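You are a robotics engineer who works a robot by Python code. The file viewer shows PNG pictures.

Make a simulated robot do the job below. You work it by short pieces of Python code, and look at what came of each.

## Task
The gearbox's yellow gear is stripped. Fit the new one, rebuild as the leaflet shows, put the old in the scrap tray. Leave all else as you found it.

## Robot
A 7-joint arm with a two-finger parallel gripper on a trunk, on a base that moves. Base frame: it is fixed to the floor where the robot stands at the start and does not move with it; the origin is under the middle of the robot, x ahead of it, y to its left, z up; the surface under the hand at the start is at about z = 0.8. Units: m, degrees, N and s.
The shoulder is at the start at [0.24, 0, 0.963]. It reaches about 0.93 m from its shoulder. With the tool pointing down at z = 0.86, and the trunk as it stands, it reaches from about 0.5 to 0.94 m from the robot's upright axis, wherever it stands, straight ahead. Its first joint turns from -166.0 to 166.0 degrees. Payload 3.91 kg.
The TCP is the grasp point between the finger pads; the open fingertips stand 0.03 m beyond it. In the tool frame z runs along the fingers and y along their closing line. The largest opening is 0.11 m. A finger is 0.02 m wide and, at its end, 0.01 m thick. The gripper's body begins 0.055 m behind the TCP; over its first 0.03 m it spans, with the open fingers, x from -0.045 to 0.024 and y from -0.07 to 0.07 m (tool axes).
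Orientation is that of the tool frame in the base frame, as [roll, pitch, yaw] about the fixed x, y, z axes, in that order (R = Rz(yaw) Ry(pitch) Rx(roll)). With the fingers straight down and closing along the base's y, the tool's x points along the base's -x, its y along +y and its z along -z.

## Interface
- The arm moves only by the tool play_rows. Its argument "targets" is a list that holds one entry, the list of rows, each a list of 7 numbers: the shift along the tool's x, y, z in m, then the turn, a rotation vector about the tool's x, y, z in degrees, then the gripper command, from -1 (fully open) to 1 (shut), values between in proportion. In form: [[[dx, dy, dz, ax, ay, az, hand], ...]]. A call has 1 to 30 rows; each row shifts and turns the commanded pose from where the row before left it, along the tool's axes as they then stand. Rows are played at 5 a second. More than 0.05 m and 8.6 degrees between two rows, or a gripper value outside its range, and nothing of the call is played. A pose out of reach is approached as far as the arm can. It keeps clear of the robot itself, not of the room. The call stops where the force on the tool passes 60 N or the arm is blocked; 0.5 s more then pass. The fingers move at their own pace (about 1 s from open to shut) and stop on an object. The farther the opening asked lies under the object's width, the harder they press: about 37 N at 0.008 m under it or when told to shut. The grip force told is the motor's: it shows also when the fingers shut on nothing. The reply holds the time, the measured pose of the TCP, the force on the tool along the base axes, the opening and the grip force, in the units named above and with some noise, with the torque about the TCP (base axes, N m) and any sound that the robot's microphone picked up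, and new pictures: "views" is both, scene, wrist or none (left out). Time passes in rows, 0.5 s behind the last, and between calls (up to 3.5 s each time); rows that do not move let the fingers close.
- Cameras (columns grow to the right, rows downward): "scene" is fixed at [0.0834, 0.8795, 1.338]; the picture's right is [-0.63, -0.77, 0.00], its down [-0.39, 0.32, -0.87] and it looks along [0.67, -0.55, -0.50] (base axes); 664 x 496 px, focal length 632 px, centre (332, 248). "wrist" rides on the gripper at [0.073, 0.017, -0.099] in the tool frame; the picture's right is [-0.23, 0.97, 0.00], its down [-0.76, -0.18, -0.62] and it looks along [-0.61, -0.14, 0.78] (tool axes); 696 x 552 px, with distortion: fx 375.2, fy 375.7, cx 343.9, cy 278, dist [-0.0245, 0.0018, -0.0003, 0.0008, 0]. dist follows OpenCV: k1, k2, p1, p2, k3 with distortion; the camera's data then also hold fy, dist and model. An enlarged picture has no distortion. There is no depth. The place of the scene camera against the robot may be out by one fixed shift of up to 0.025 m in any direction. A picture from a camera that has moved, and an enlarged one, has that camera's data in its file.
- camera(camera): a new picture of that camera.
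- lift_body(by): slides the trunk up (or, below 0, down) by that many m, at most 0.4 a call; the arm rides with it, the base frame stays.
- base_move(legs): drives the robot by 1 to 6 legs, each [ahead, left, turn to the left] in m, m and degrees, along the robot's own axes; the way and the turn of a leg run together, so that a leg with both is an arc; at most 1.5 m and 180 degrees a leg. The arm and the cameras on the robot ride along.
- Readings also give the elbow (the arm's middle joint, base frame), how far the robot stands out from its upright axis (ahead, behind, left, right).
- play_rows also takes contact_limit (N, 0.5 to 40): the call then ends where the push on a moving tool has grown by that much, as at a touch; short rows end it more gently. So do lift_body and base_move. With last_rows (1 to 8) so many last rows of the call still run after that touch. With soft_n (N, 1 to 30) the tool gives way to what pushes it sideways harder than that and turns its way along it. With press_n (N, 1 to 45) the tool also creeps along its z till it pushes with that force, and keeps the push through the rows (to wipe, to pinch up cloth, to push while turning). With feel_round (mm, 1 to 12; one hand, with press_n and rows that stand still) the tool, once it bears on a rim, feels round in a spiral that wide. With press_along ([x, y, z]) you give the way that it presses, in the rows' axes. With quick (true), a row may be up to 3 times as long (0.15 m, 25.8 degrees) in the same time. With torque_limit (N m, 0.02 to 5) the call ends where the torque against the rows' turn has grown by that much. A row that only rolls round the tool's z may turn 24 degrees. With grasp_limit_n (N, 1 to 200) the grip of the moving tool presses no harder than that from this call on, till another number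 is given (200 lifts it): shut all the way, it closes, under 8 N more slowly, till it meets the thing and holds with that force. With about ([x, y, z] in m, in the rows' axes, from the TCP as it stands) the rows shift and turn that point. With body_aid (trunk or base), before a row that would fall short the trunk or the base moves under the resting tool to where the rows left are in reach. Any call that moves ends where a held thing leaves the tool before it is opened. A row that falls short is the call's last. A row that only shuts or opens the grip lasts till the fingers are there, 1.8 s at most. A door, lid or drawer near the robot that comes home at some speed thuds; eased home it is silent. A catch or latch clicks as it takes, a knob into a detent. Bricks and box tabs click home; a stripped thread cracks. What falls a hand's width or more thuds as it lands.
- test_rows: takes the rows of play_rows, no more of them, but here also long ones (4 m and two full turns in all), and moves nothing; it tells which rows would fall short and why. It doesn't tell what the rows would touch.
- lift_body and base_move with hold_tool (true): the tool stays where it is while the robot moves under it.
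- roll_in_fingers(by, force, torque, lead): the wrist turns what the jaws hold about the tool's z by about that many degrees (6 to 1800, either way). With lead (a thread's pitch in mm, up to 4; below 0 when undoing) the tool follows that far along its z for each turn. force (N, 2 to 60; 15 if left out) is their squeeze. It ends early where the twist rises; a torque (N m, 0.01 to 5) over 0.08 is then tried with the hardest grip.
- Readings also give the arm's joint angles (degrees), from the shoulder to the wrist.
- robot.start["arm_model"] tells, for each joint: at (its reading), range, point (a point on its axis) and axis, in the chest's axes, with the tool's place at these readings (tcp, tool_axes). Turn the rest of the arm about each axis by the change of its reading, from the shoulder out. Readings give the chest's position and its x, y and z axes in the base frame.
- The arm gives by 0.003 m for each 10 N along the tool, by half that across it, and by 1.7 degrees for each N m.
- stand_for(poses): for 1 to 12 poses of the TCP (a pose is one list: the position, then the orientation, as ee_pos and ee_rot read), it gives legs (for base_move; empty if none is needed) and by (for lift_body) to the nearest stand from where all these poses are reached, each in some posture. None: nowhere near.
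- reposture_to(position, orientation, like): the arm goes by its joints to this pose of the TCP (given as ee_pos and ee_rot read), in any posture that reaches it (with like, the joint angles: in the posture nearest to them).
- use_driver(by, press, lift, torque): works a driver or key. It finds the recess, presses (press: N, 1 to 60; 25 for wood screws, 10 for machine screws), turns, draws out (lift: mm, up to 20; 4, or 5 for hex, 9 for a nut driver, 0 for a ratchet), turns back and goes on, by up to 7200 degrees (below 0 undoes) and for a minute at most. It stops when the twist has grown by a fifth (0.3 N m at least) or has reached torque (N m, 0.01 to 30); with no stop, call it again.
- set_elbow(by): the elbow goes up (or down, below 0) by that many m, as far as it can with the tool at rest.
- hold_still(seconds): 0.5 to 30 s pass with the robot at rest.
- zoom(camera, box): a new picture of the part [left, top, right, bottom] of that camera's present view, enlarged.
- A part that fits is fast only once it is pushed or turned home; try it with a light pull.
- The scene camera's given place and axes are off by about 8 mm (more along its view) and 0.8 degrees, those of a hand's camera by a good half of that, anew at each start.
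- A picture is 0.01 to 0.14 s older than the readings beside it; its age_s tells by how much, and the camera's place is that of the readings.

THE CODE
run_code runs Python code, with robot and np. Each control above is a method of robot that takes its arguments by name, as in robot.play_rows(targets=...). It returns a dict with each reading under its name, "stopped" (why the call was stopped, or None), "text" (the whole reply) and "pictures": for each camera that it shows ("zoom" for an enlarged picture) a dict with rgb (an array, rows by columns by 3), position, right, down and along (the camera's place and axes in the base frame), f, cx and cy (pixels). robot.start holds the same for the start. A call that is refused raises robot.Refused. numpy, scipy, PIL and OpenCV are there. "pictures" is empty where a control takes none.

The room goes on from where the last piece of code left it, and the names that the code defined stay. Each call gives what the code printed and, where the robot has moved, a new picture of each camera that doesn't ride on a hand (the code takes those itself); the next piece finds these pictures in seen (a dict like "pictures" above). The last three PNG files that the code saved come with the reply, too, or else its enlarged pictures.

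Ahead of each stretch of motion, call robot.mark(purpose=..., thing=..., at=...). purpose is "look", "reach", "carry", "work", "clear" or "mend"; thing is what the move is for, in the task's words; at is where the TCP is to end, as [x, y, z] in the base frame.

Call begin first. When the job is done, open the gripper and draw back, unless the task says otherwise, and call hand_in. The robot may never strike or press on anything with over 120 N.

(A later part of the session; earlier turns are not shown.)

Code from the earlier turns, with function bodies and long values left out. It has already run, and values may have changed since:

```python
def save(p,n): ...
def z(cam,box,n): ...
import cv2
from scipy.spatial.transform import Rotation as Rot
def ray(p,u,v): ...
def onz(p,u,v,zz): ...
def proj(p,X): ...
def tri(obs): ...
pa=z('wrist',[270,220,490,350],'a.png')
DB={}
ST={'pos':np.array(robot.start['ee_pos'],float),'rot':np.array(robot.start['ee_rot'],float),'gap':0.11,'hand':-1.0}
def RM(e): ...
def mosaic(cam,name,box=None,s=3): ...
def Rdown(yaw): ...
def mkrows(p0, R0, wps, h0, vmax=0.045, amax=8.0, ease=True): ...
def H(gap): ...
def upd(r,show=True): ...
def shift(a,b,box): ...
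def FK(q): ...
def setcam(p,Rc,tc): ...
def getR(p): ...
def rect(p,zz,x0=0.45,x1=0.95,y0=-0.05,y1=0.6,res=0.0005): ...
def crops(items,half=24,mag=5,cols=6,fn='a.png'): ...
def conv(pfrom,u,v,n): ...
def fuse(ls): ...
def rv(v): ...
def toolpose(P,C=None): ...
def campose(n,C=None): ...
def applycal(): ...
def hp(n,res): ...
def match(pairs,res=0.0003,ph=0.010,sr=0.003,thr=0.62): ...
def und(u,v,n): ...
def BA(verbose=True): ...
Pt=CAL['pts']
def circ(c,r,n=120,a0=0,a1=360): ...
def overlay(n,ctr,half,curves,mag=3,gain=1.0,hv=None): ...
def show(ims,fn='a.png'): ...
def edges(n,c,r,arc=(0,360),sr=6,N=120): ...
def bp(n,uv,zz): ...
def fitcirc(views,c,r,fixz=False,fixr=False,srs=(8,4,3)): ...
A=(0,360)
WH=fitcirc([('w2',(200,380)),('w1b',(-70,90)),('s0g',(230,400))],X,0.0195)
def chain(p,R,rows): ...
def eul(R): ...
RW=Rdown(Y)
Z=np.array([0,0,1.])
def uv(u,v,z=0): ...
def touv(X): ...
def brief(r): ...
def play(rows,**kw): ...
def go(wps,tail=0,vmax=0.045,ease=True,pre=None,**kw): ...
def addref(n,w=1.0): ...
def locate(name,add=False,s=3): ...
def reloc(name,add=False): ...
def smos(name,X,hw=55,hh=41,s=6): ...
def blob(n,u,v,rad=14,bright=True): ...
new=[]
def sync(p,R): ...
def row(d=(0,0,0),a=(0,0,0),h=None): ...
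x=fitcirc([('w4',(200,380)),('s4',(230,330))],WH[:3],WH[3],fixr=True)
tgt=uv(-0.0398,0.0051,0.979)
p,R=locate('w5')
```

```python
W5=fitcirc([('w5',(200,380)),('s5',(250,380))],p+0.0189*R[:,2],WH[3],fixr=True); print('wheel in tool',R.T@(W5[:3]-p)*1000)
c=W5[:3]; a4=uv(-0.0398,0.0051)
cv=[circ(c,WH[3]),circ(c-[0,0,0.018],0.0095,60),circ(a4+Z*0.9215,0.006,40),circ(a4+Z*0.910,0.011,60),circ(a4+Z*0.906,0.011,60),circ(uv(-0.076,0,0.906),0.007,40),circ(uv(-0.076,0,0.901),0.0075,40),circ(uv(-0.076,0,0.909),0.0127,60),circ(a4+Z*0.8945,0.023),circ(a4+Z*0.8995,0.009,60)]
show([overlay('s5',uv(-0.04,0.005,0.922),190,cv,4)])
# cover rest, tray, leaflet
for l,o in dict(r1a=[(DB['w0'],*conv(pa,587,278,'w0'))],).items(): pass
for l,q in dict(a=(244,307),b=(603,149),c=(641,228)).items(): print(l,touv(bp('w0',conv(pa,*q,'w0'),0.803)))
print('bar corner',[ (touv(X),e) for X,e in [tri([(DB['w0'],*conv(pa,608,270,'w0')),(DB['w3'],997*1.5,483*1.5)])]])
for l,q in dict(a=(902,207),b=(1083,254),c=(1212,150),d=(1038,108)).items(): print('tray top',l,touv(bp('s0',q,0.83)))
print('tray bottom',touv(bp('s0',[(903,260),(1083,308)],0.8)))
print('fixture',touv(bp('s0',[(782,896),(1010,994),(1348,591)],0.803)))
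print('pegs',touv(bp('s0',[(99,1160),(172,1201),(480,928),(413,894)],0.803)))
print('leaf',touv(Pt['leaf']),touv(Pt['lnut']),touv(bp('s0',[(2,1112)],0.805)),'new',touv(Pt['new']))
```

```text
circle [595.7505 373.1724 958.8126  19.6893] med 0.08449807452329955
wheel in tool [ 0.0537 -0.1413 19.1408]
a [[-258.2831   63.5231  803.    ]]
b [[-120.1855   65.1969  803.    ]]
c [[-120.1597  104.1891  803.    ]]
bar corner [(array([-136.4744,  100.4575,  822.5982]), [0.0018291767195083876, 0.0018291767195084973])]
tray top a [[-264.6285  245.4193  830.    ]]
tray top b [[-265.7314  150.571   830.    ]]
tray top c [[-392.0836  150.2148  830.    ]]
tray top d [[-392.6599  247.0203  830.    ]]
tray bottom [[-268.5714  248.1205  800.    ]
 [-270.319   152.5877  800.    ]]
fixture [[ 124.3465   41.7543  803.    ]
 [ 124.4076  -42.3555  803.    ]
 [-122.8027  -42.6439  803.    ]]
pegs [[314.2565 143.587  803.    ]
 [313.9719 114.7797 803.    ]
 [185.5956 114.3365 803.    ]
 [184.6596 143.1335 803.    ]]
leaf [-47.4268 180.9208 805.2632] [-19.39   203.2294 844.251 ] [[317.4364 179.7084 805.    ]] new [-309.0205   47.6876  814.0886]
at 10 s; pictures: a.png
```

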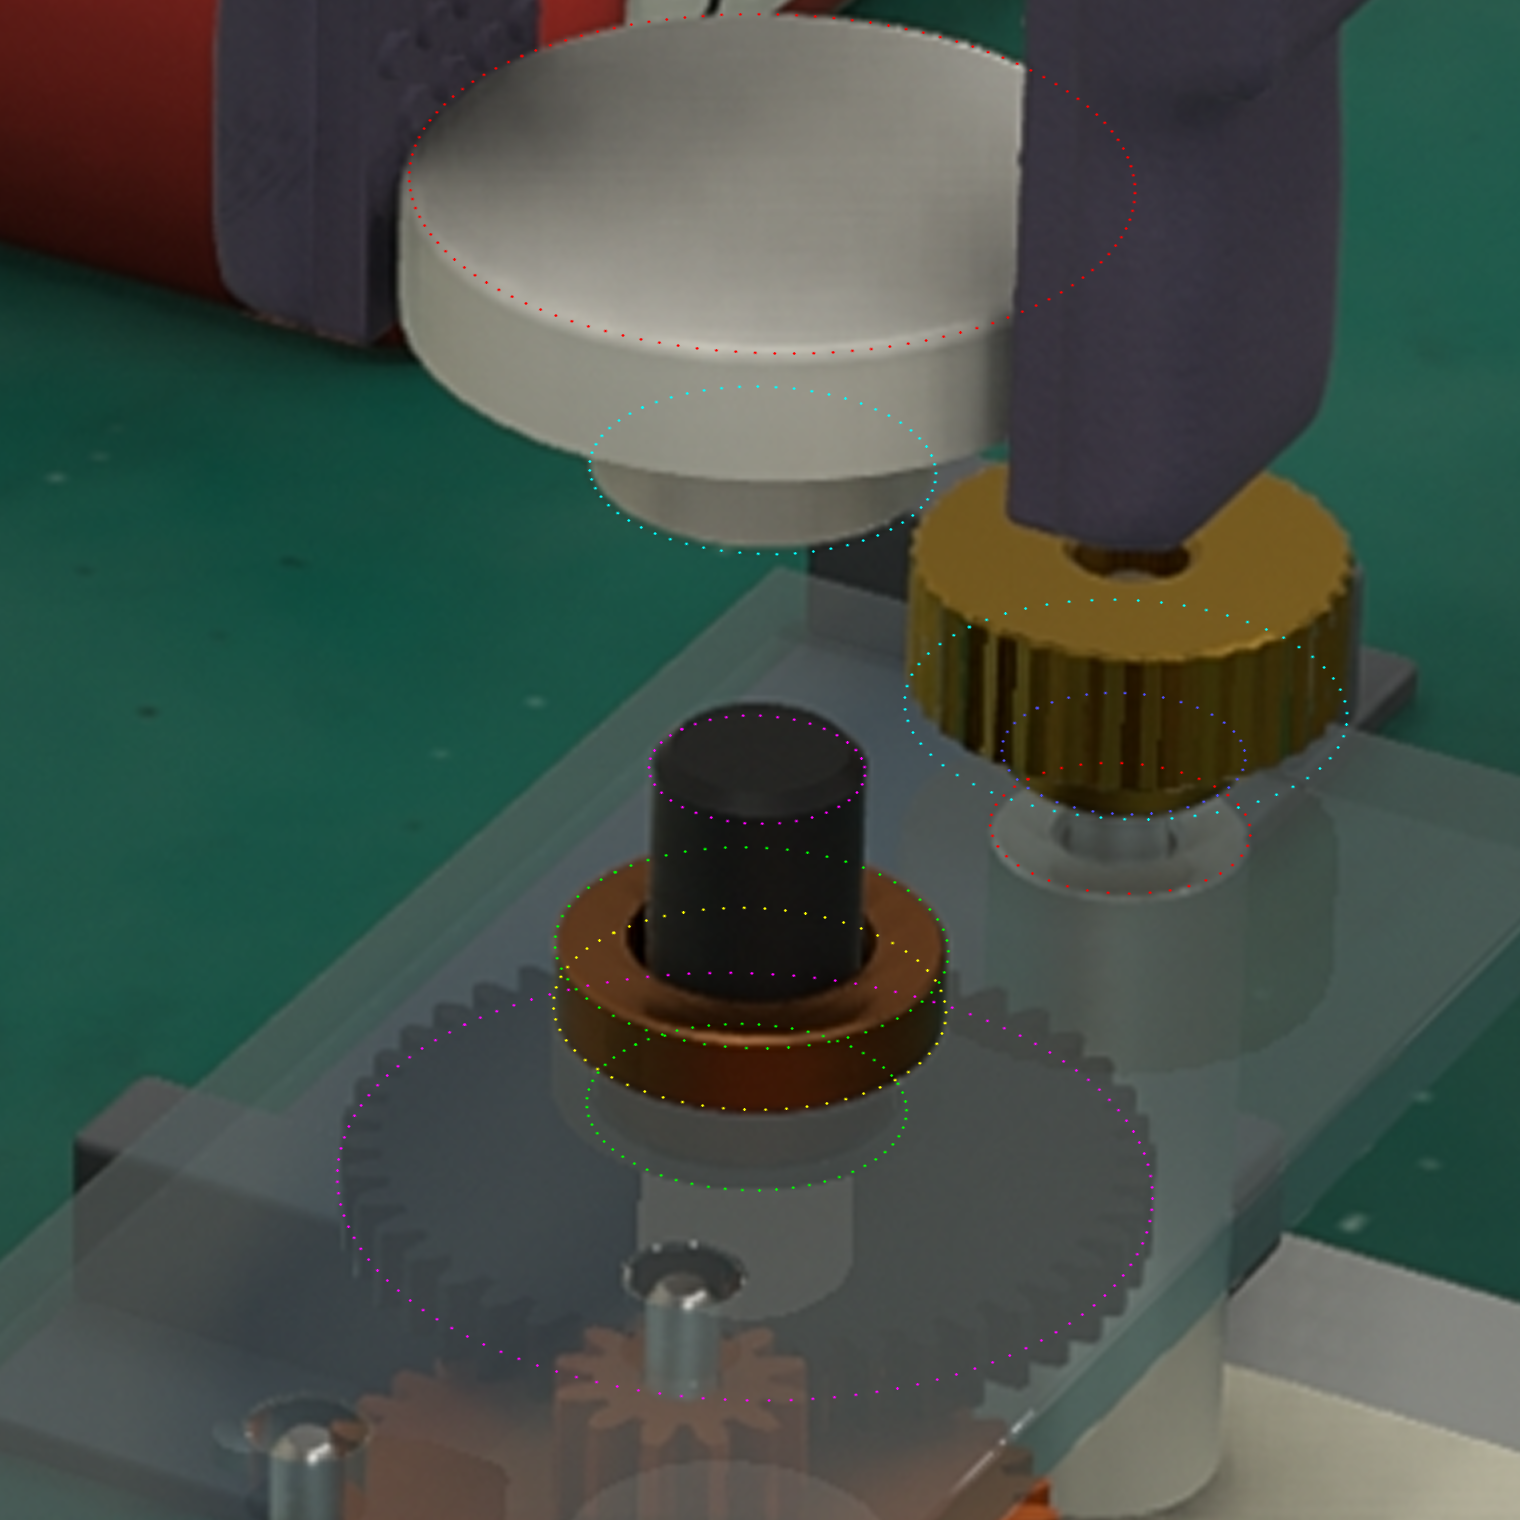

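```python
def pathrows(pts,R1=None,h1=None,rad=0.03,vmax=0.04,acc=0.012,hfrom=0.25,hto=0.7):
    P=[ST['cp']]+[np.array(q,float) for q in pts]; D=[P[0]]
    for i in range(1,len(P)-1):
        a,b=P[i-1]-P[i],P[i+1]-P[i]; la,lb=np.linalg.norm(a),np.linalg.norm(b); rd=rad[i-1] if np.ndim(rad) else rad
        A_=P[i]+a/la*min(rd,la*(0.5 if i>1 else 0.9)); B_=P[i]+b/lb*min(rd,lb*(0.5 if i<len(P)-2 else 0.9))
        D+=[(1-t)**2*A_+2*t*(1-t)*P[i]+t*t*B_ for t in np.linspace(0,1,15)]
    D=np.array(D+[P[-1]]); S=np.r_[0,np.cumsum(np.linalg.norm(np.diff(D,axis=0),axis=1))]; L=S[-1]
    R0=ST['cR']; R1=RW if R1 is None else R1; w_=Rot.from_matrix(R0.T@R1).as_rotvec(); ang=np.degrees(np.linalg.norm(w_))
    n=1
    while True:
        v=np.minimum(vmax,np.minimum((np.arange(n)+.6)*acc,(np.arange(n)[::-1]+.4)*acc))
        if v.sum()>=L and ang*v.max()/v.sum()<8.4: break
        n+=1
    ss=np.cumsum(v)/v.sum(); rows=[]; pp,RR=P[0],R0; h0=ST['hand']; h1=h0 if h1 is None else h1
    for s in ss:
        q=np.array([np.interp(s*L,S,D[:,k]) for k in range(3)]); Rn=R0@rv(w_*s)
        rows.append(row(RR.T@(q-pp),np.degrees(Rot.from_matrix(RR.T@Rn).as_rotvec()),h1 if s>=hfrom else h0)); pp,RR=q,Rn
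    return rows
def mv(pts,pre=None,kw={},**k):
    if pre: ST['hand']=pre[-1][6]
    return play((pre or [])+pathrows(pts,**k),**kw)
def M(u,v,z): return uv(u/1000,v/1000,z/1000)
def down(d,lim=4,step=0.003,**kw):
    n=int(np.ceil(abs(d)/step)); return play([row((0,0,d/n))]*n,contact_limit=lim,**kw)
PARK=dict(wheel=(12,125),nutR=(-66,125),nutL=(170,0),bush=(-30,125),black=(68,125),orange=(125,125),blue=(215,0))
robot.mark(purpose='carry',thing='wheel',at=list(M(12,125,837)))
r=mv([M(12,125,975),M(12,125,842)],rad=0.05)
r=down(0.008,3,0.002)
p,R=locate('w6',add=True)
m=smos('s6',M(12,125,815),55,41)
show([overlay('s6',M(12,125,815),200,[circ(M(12,125,800),0.009,40)],2.2),overlay('w6',p+0.02*R[:,2],300,[],1.5)])
```

```text
t12.2 uvz [ 12.4 124.7 841.4] rot [ -0.23   0.1  107.62] cmd [ 12. 125. 842.] F [-0.3  0.5  0. ] T [ 0.01 -0.01  0.  ] gap 0.038 grip 36.4 trunk -0.478 []
t13.8 uvz [ 12.2 125.3 836. ] rot [ -0.24   0.11 107.59] cmd [ 12.2 125.3 836. ] F [0.7 0.8 0. ] T [0. 0. 0.] gap 0.038 grip 36.4 trunk -0.478 ["stopped in row 4: the force on the tool changed by as much as was asked; the commanded pose now lies on the row's line, as far along as the tool got"]
w6 n 13 med 0.72 vis-read [-0.2 -0.2  0.7  2.1 -0.2 -1.1] TCP [ 12.12 124.97 836.62] tip [ 12.12 125.12 806.62] rot [ -0.29   0.   107.53]
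at 14 s; pictures: scene, a.png
```

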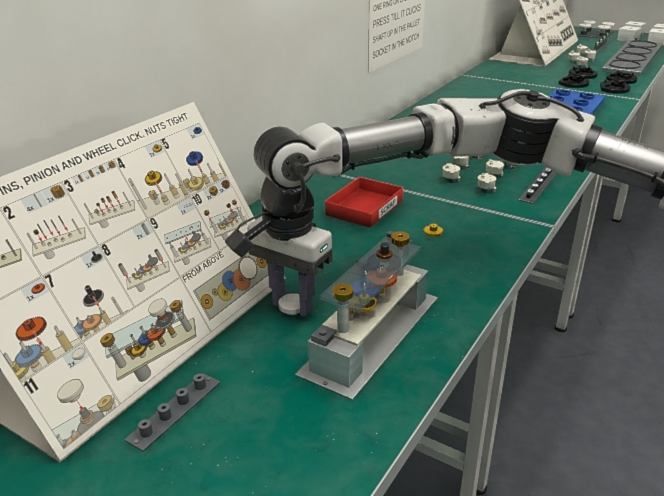

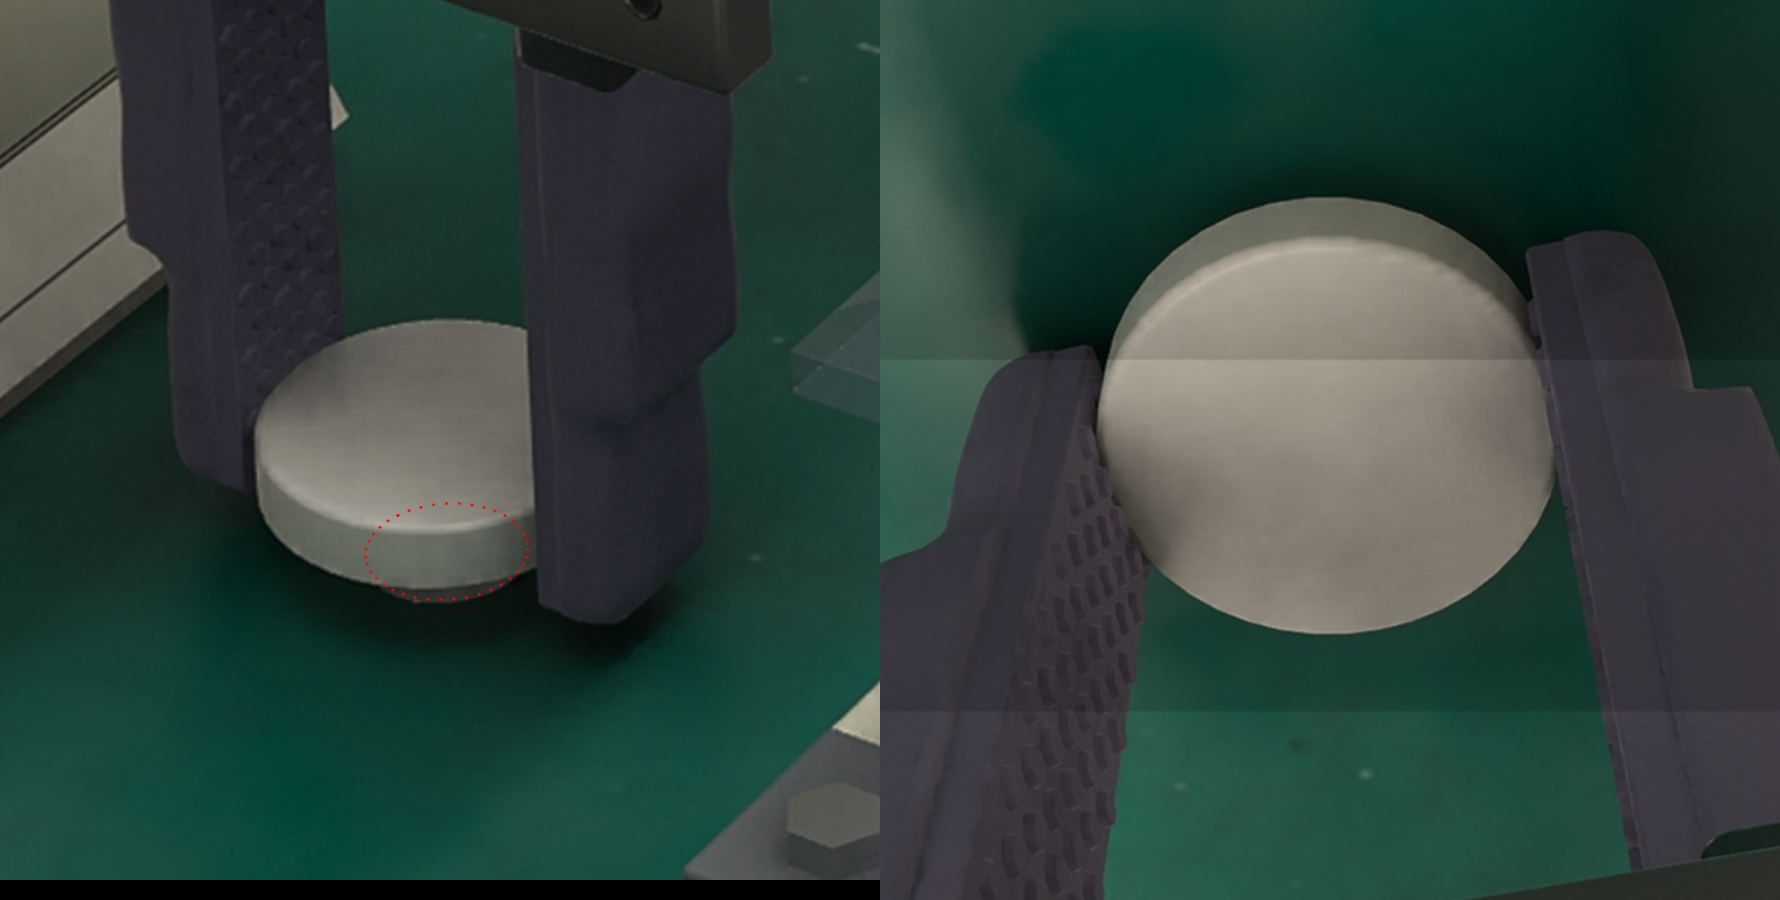

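```python
REF={'s':0,'w':0}
for n,w in(('w0',1),('w1b',1),('w2',1),('s0',0.5),('w3',1)): addref(n,w)
GR={'wheel':dict(grip=toolpose('Pw4'),put=toolpose('Pw6'))}
robot.mark(purpose='clear',thing='wheel',at=list(M(12,125,870)))
r=play([row(h=H(0.05))])
robot.mark(purpose='reach',thing='bush',at=list(M(-39.8,5.1,936.7)))
r=mv([M(12,125,978),M(-39.8,5.1,978),M(-39.8,5.1,940)],rad=[0.05,0.025],h1=H(0.034),hfrom=0.3)
p,R=locate('w7')
m=smos('s7',M(-40,5,915),55,41); m=smos('s7b',M(12,125,815),55,41)
x=fitcirc([('s7b',(230,400))],M(12,125,817.8),WH[3],fixz=True); print(touv(x))
show([overlay('s7',M(-40,5,915),170,[],2.5),overlay('w7',p+0.03*R[:,2],280,[],1.5)])
```

```text
t14.6 uvz [ 12.2 125.3 836. ] rot [ -0.24   0.11 107.59] cmd [ 12.2 125.3 836. ] F [ 0.2 -0.1 -0. ] T [-0.   -0.05  0.  ] gap 0.0499 grip 0.1 trunk -0.478 []
t17.2 uvz [-39.1   6.5 938.8] rot [  0.12   0.01 107.68] cmd [-39.8   5.1 940. ] F [ 1.1 -0.5 -0.4] T [ 0.   -0.   -0.02] gap 0.034 grip 0.1 trunk -0.478 []
w7 n 314 med 0.25 vis-read [ 0.3 -0.1  1.1 -0.5 -0.3  0.2] TCP [-39.27   6.73 939.95] tip [-39.29   6.67 909.95] rot [  0.11   0.05 107.69]
circle [694.2008 458.9576 817.8     19.7734] med 0.0036339470103653737
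[ 12.6466 124.8801 817.8   ]
at 17 s; pictures: scene, a.png
```

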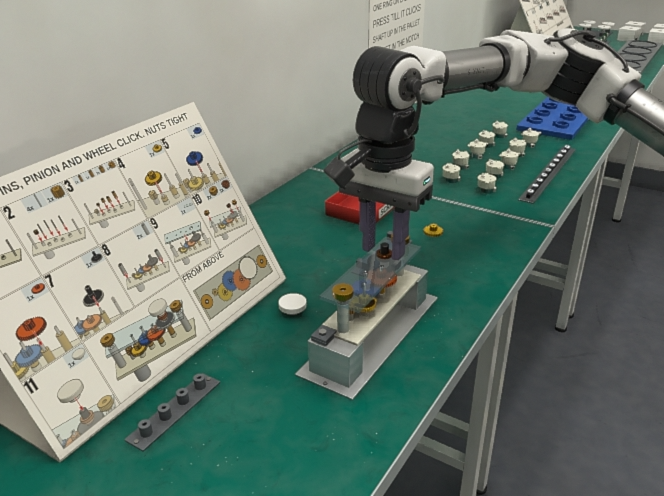

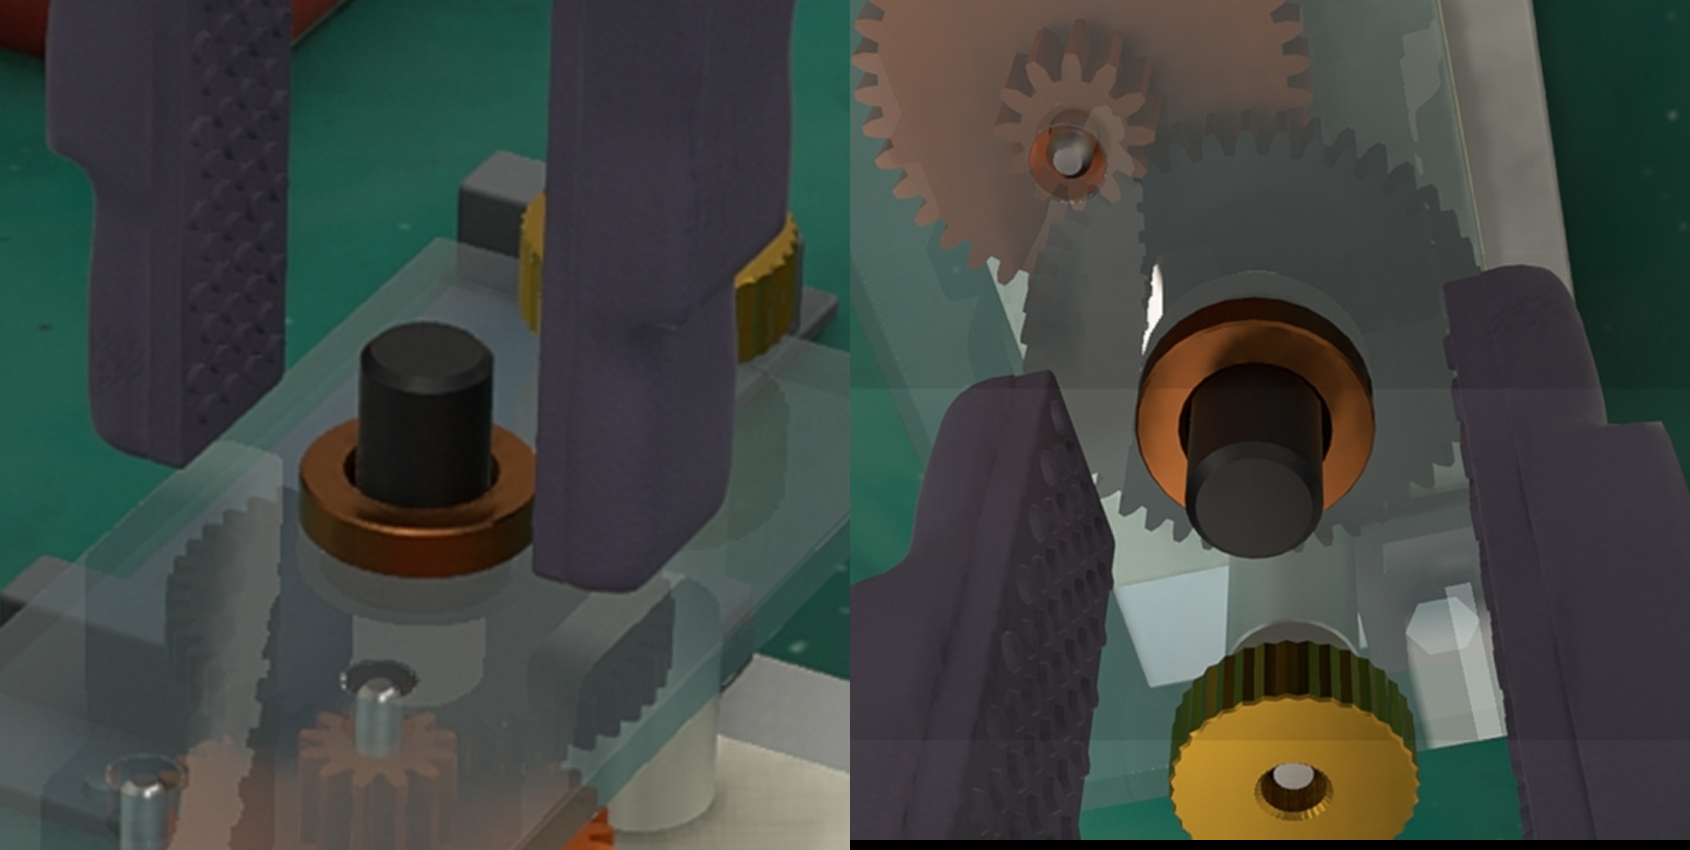

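```python
BU=fitcirc([('w7',(10,200)),('s7',(20,170))],M(-39.8,5.1,910),0.0108,srs=(4,3)); print(touv(BU))
SH=fitcirc([('w7',A),('s7',A)],M(-39.8,5.1,922.8),0.0049,srs=(3,2)); print(touv(SH))
sync(p,R)
r=play(mkrows(ST['cp'],ST['cR'],[(M(-39.8,5.1,936.6),RW,H(0.028))],0,vmax=0.003))
p,R=locate('w8')
```

```text
circle [595.6353 373.5285 911.0329  10.6533] med 0.0972514708752429
[-38.9803   5.0972 911.0329]
circle [595.9777 372.4896 922.7476   4.985 ] med 0.006272150657734859
[-40.0741   5.1095 922.7476]
t18.7 uvz [-39.3   4.7 935.8] rot [  0.1    0.04 107.67] cmd [-39.8   5.1 936.6] F [-0.2  0.   0.4] T [-0.03  0.02  0.  ] gap 0.0279 grip 0.1 trunk -0.478 []
w8 n 303 med 0.24 vis-read [-0.1 -0.6  0.8  0.2 -0.2  0.1] TCP [-39.79   4.41 936.63] tip [-39.81   4.37 906.63] rot [  0.08   0.03 107.68]
at 19 s; pictures: scene, 171_zoom.png, 172_zoom.png, 173_zoom.png
```

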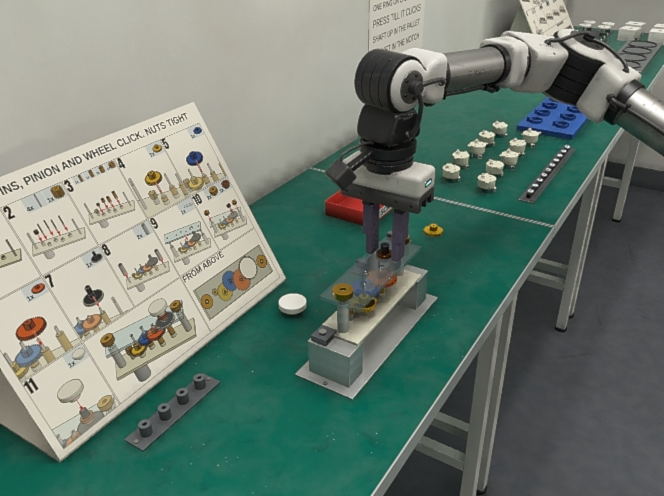

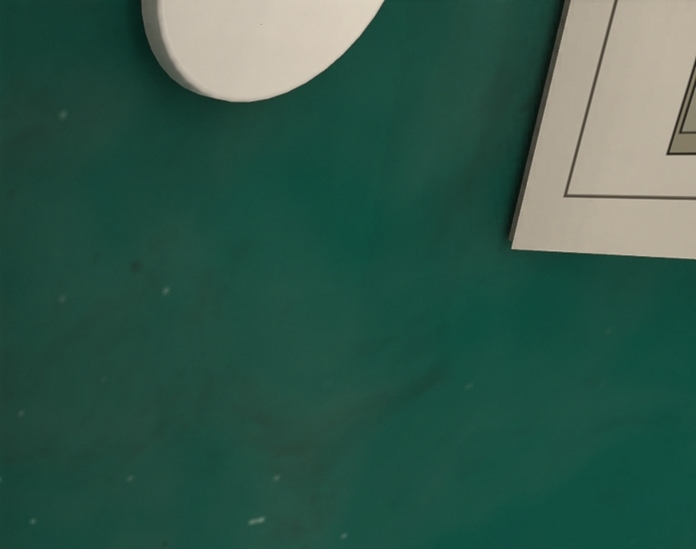

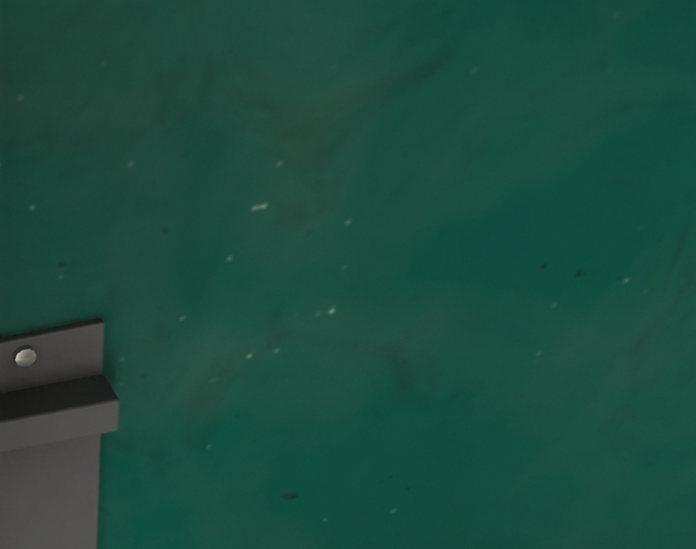

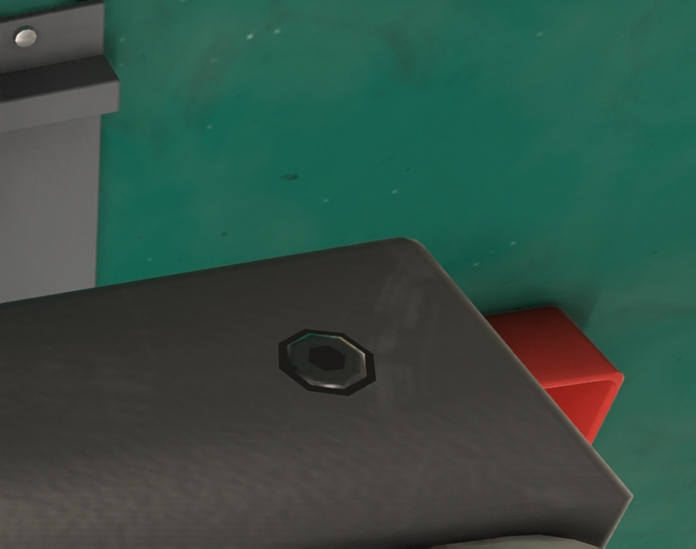

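```python
r=play([row((0,0.0004,0),h=1),row(h=1)])
p,R=locate('w9'); GR['bush']=dict(grip=(p,R))
sync((p+M(-39.8,5.1,936.6))/2,RW)
robot.mark(purpose='carry',thing='bush',at=list(M(-30,125,836)))
r=go([(M(-39.9,5.1,966),RW,1)],vmax=0.005,contact_limit=15)
p,R=locate('w10')
m=smos('s10',M(-40,5,925),55,41)
c=p+0.0266*R[:,2]
cv=[circ(c,0.011,60),circ(c-0.004*Z,0.011,60),circ(c-0.009*Z,0.008,40)]
show([overlay('s10',M(-40,5,925),170,cv,2.8),overlay('w10',p+0.03*R[:,2],240,cv,2)])
```

```text
t19.7 uvz [-40.4   4.5 936.3] rot [ -0.07   0.07 107.53] cmd [-39.8   5.5 936.6] F [-0.5  2.6  0.4] T [-0.07 -0.04 -0.02] gap 0.0208 grip 36.8 trunk -0.478 []
w9 n 311 med 0.21 vis-read [-0.  -0.   0.2  0.2  0.3  2. ] TCP [-40.42   4.41 936.51] tip [-40.45   4.44 906.51] rot [ -0.06   0.05 107.64]
t21.7 uvz [-39.9   4.8 966.1] rot [  0.1    0.05 107.7 ] cmd [-39.9   5.1 966. ] F [ 0.6 -0.5  0.2] T [-0.02 -0.01 -0.02] gap 0.0208 grip 37.7 trunk -0.478 []
w10 n 393 med 0.19 vis-read [ 0.1  0.   0.5  0.2 -0.  -0.2] TCP [-39.86   4.92 966.54] tip [-39.88   4.87 936.54] rot [  0.1    0.03 107.69]
at 22 s; pictures: scene, a.png
```

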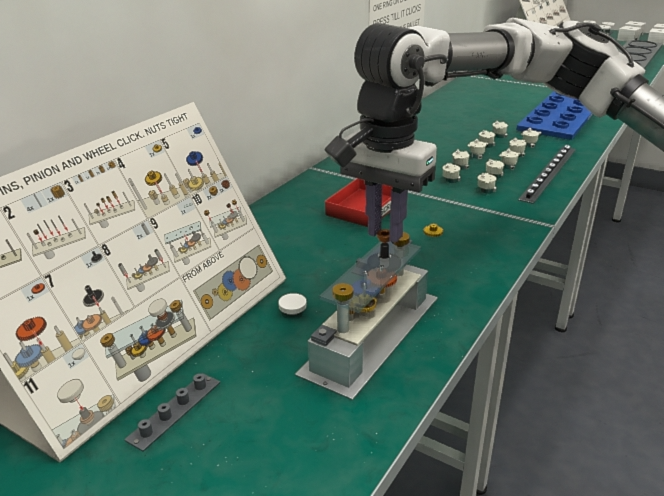

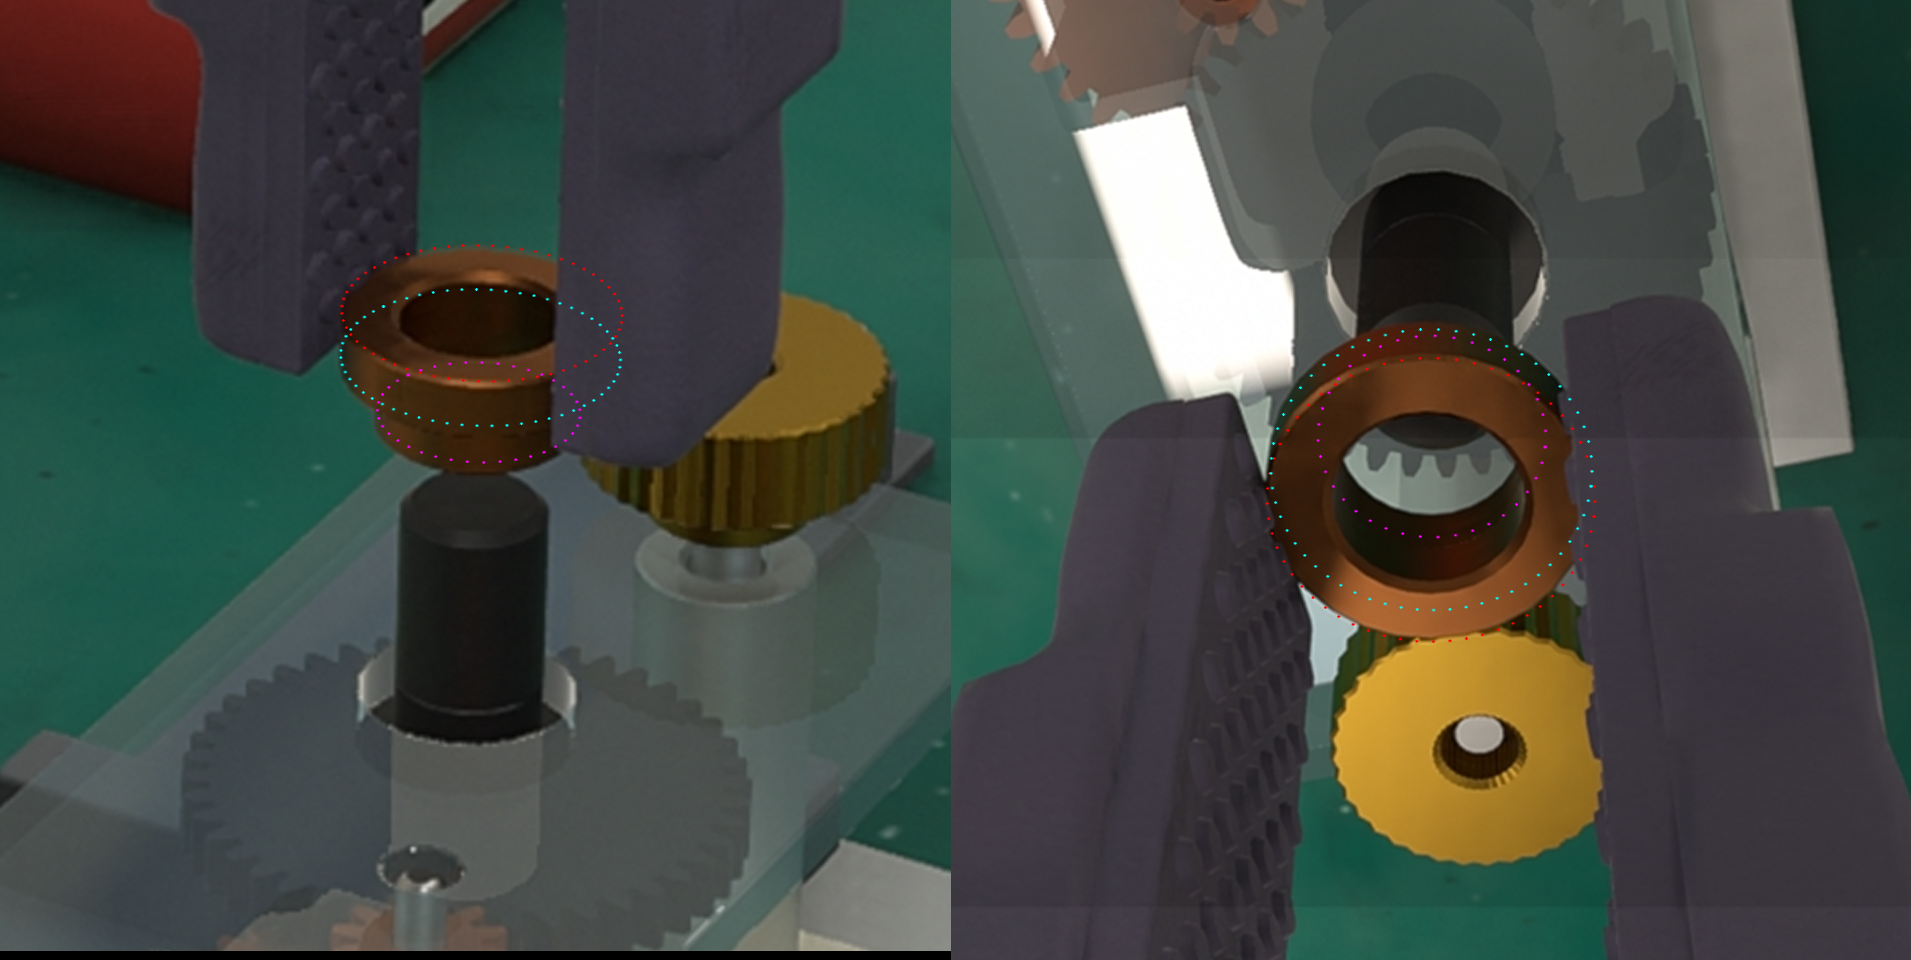

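```python
r=mv([M(-30,125,966),M(-30,125,841)],rad=0.05)
r=down(0.008,3,0.002)
if r['stopped']:
    GR['bush']['put']=fuse([r])
    robot.mark(purpose='clear',thing='bush',at=list(M(-30,125,870)))
    r=play([row(h=H(0.036))])
    robot.mark(purpose='reach',thing='right nut',at=list(M(-76,0,939)))
    r=mv([M(-30,125,975),M(-76,0,975),M(-76,0,943)],rad=[0.05,0.025])
    p,R=locate('w11')
    m=smos('s11',M(-76,0,915),55,41); m=smos('s11b',M(-20,125,810),55,41)
    show([overlay('s11',M(-76,0,915),150,[],2),overlay('w11',p+0.03*R[:,2],240,[],1.5),overlay('s11b',M(-20,125,810),150,[circ(M(-30,125,810),0.011,50)],2)])
```

```text
t24.0 uvz [-30.5 124.9 840.1] rot [ -0.07  -0.1  107.61] cmd [-30. 125. 841.] F [-0.4 -0.  -0.7] T [-0.01  0.03  0.  ] gap 0.0208 grip 37.1 trunk -0.478 []
t25.6 uvz [-29.9 124.9 834.8] rot [ -0.04  -0.14 107.59] cmd [-29.9 124.9 834.8] F [ 0.7 -0.1  0.8] T [ 0.03 -0.01 -0.01] gap 0.0208 grip 36.9 trunk -0.478 ["stopped in row 4: the force on the tool changed by as much as was asked; the commanded pose now lies on the row's line, as far along as the tool got"]
t26.3 uvz [-30.6 125.2 834.8] rot [ -0.04  -0.14 107.54] cmd [-29.9 124.9 834.8] F [ 0.1 -0.1  0.1] T [-0.01  0.01 -0.01] gap 0.0357 grip 0.0 trunk -0.478 []
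t28.9 uvz [-75.2   0.3 943.8] rot [ -0.15  -0.11 107.6 ] cmd [-76.   0. 943.] F [ 0.2 -0.   0.3] T [0.01 0.   0.03] gap 0.0357 grip 0.1 trunk -0.478 []
w11 n 336 med 0.24 vis-read [ 0.1  0.   0.7 -0.3  1.1  0.2] TCP [-75.23   0.34 944.53] tip [-75.17   0.39 914.53] rot [ -0.09  -0.11 107.61]
at 29 s; pictures: scene, a.png
```

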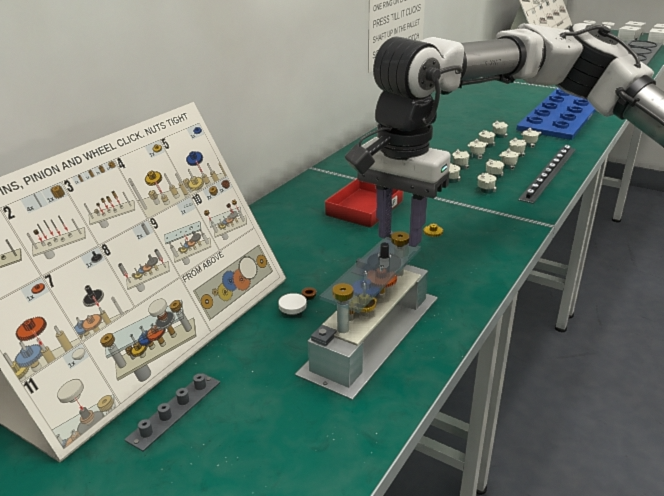

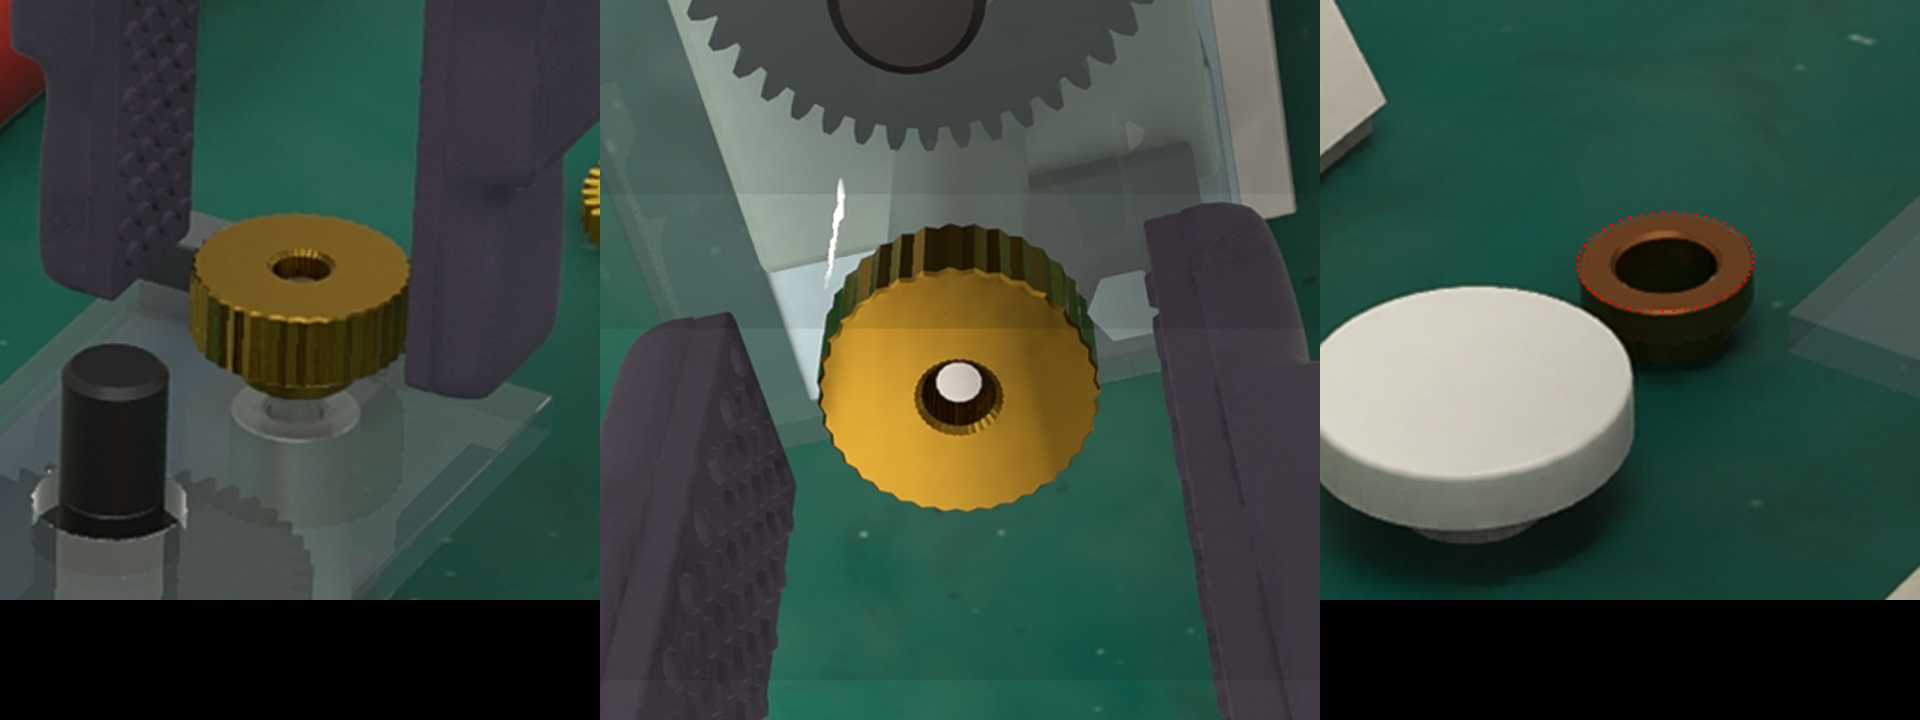

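```python
def blend(p,R,k=0.7):
    ST['cp']=ST['cp']+k*(p-ST['cp']); ST['cR']=ST['cR']@rv(k*Rot.from_matrix(ST['cR'].T@R).as_rotvec())
blend(p,R)
r=play(mkrows(ST['cp'],ST['cR'],[(M(-76,0,939),RW,H(0.032))],0,vmax=0.004))
robot.mark(purpose='work',thing='right nut',at=list(M(-76,0,950)))
r=robot.roll_in_fingers(by=-720,force=20,torque=0.6,lead=-1.0); upd(r)
p,R=locate('w12')
m=smos('s12',M(-76,0,915),55,41)
cv=[circ(M(-76,0,921),0.0127,60)]
show([overlay('s12',M(-76,0,915),150,cv,3),overlay('w12',p+0.03*R[:,2],300,cv,1.5)])
```

```text
t30.1 uvz [-76.9   0.  937.8] rot [ -0.14  -0.08 107.63] cmd [-76.   0. 939.] F [0.2 0.7 0.6] T [ 0.01 -0.04 -0.02] gap 0.032 grip 0.1 trunk -0.478 []
time: 64.4
ee_pos: [0.6017, 0.3371, 0.9431]
ee_rot: [-179.9, 0.7, 107.9]
force: [0.4, -0.3, -0.6]
mean force: [-0.48, 0.01, -2.56]
ft_torque: [-0.01, -0.03, 0.01]
finger_gap: 0.038
grip_force: 0.0
joint angles: [9.7, 115.1, -84.3, 97.3, -64.5, 92.6, -18.5]
elbow: [0.5687, -0.0209, 1.1211]
trunk travel left (down, up): [-0.478, 0.204]
robot x, y, heading: [-0.0016, 0.0025, 0.2]
stands out: [0.663, 0.34, 0.438, 0.34]
chest position: [0.139, 0.0003, 0.9646]
chest axes: [[1.0, 0.0, -0.0001], [0.0, 1.0, 0.0], [0.0001, 0.0, 1.0]]
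fingers rolled: -720.0
strokes: 6
w12 n 325 med 0.2 vis-read [ 0.2 -0.2  0.9  1.   0.2 -1.1] TCP [-76.19   0.32 943.08] tip [-76.5    0.29 913.08] rot [  0.08   0.59 107.8 ]
at 64 s; pictures: scene, a.png
```

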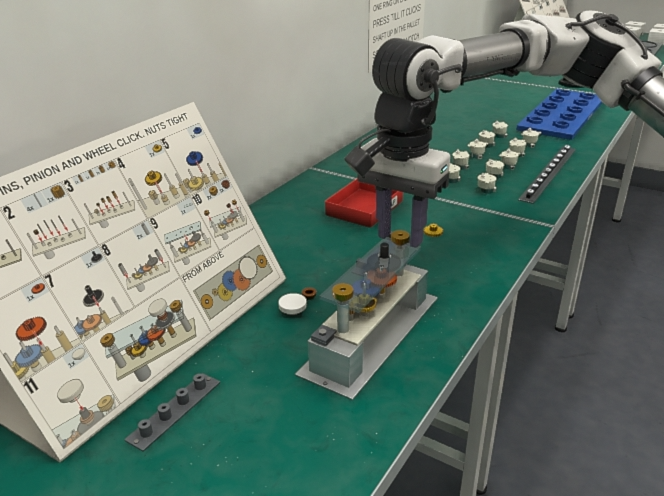

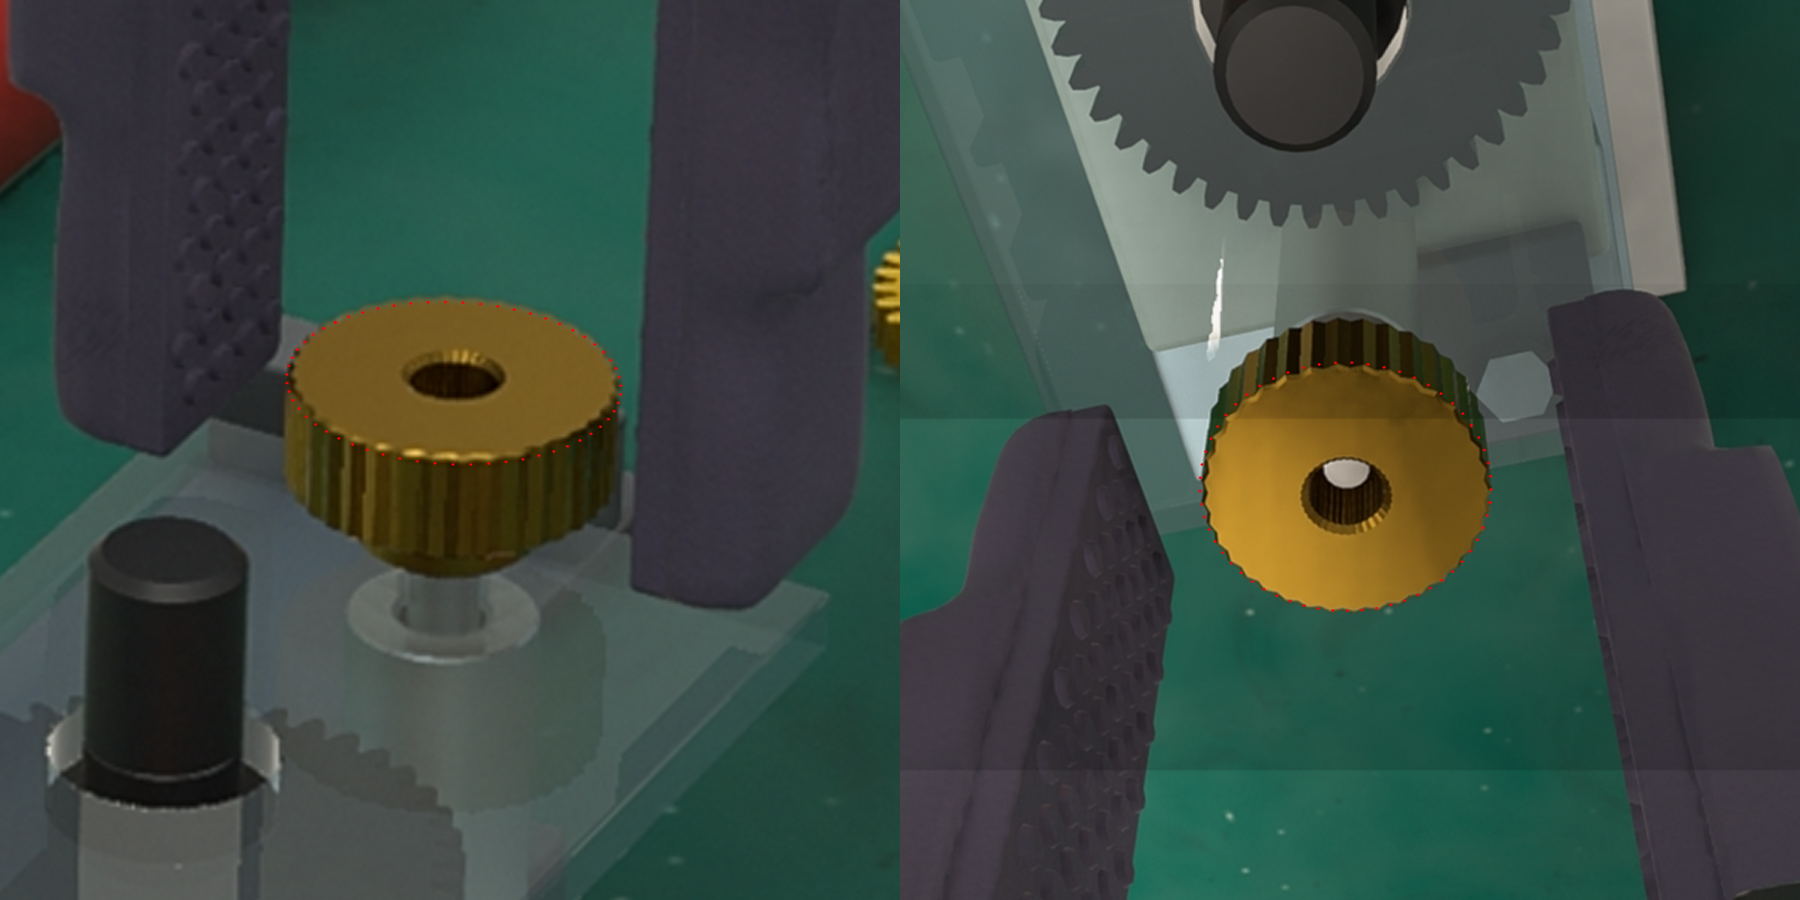

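```python
sync(p,R)
r=play(mkrows(ST['cp'],ST['cR'],[(M(-76,0,939.5),RW,H(0.032))],0,vmax=0.004))
r=robot.roll_in_fingers(by=-1440,force=20,torque=0.6,lead=-1.0); upd(r,False); brief(r)
p,R=locate('w13')
m=smos('s13',M(-76,0,920),55,41)
cv=[circ(M(-76,0,925),0.0127,60)]
show([overlay('s13',M(-76,0,920),150,cv,3),overlay('w13',p+0.03*R[:,2],300,cv,1.5)])
```

```text
t65.4 uvz [-76.1  -0.5 936.9] rot [ -0.04  -0.18 107.77] cmd [-76.    0.  939.5] F [-0.2  0.3  0. ] T [ 0.01 -0.02  0.  ] gap 0.0323 grip 0.1 trunk -0.478 []
t99.1 uvz [-76.2   0.5 944.2] rot [   0.03    0.1  -112.18] cmd [-76.    0.  939.5] F [ 0.2  0.9 -0.1] T [ 0.03 -0.01  0.  ] gap 0.0242 grip 17.9 trunk -0.48 ['fingers rolled: -860.0', 'strokes: 6', 'stopped: it has come off its thread and is still held']
w13 n 470 med 0.2 vis-read [-0.1 -0.4  0.9  0.6  0.4  1.2] TCP [-76.57   0.35 945.12] tip [-76.52   0.39 915.12] rot [  -0.      0.12 -112.11]
at 99 s; pictures: scene, a.png
```

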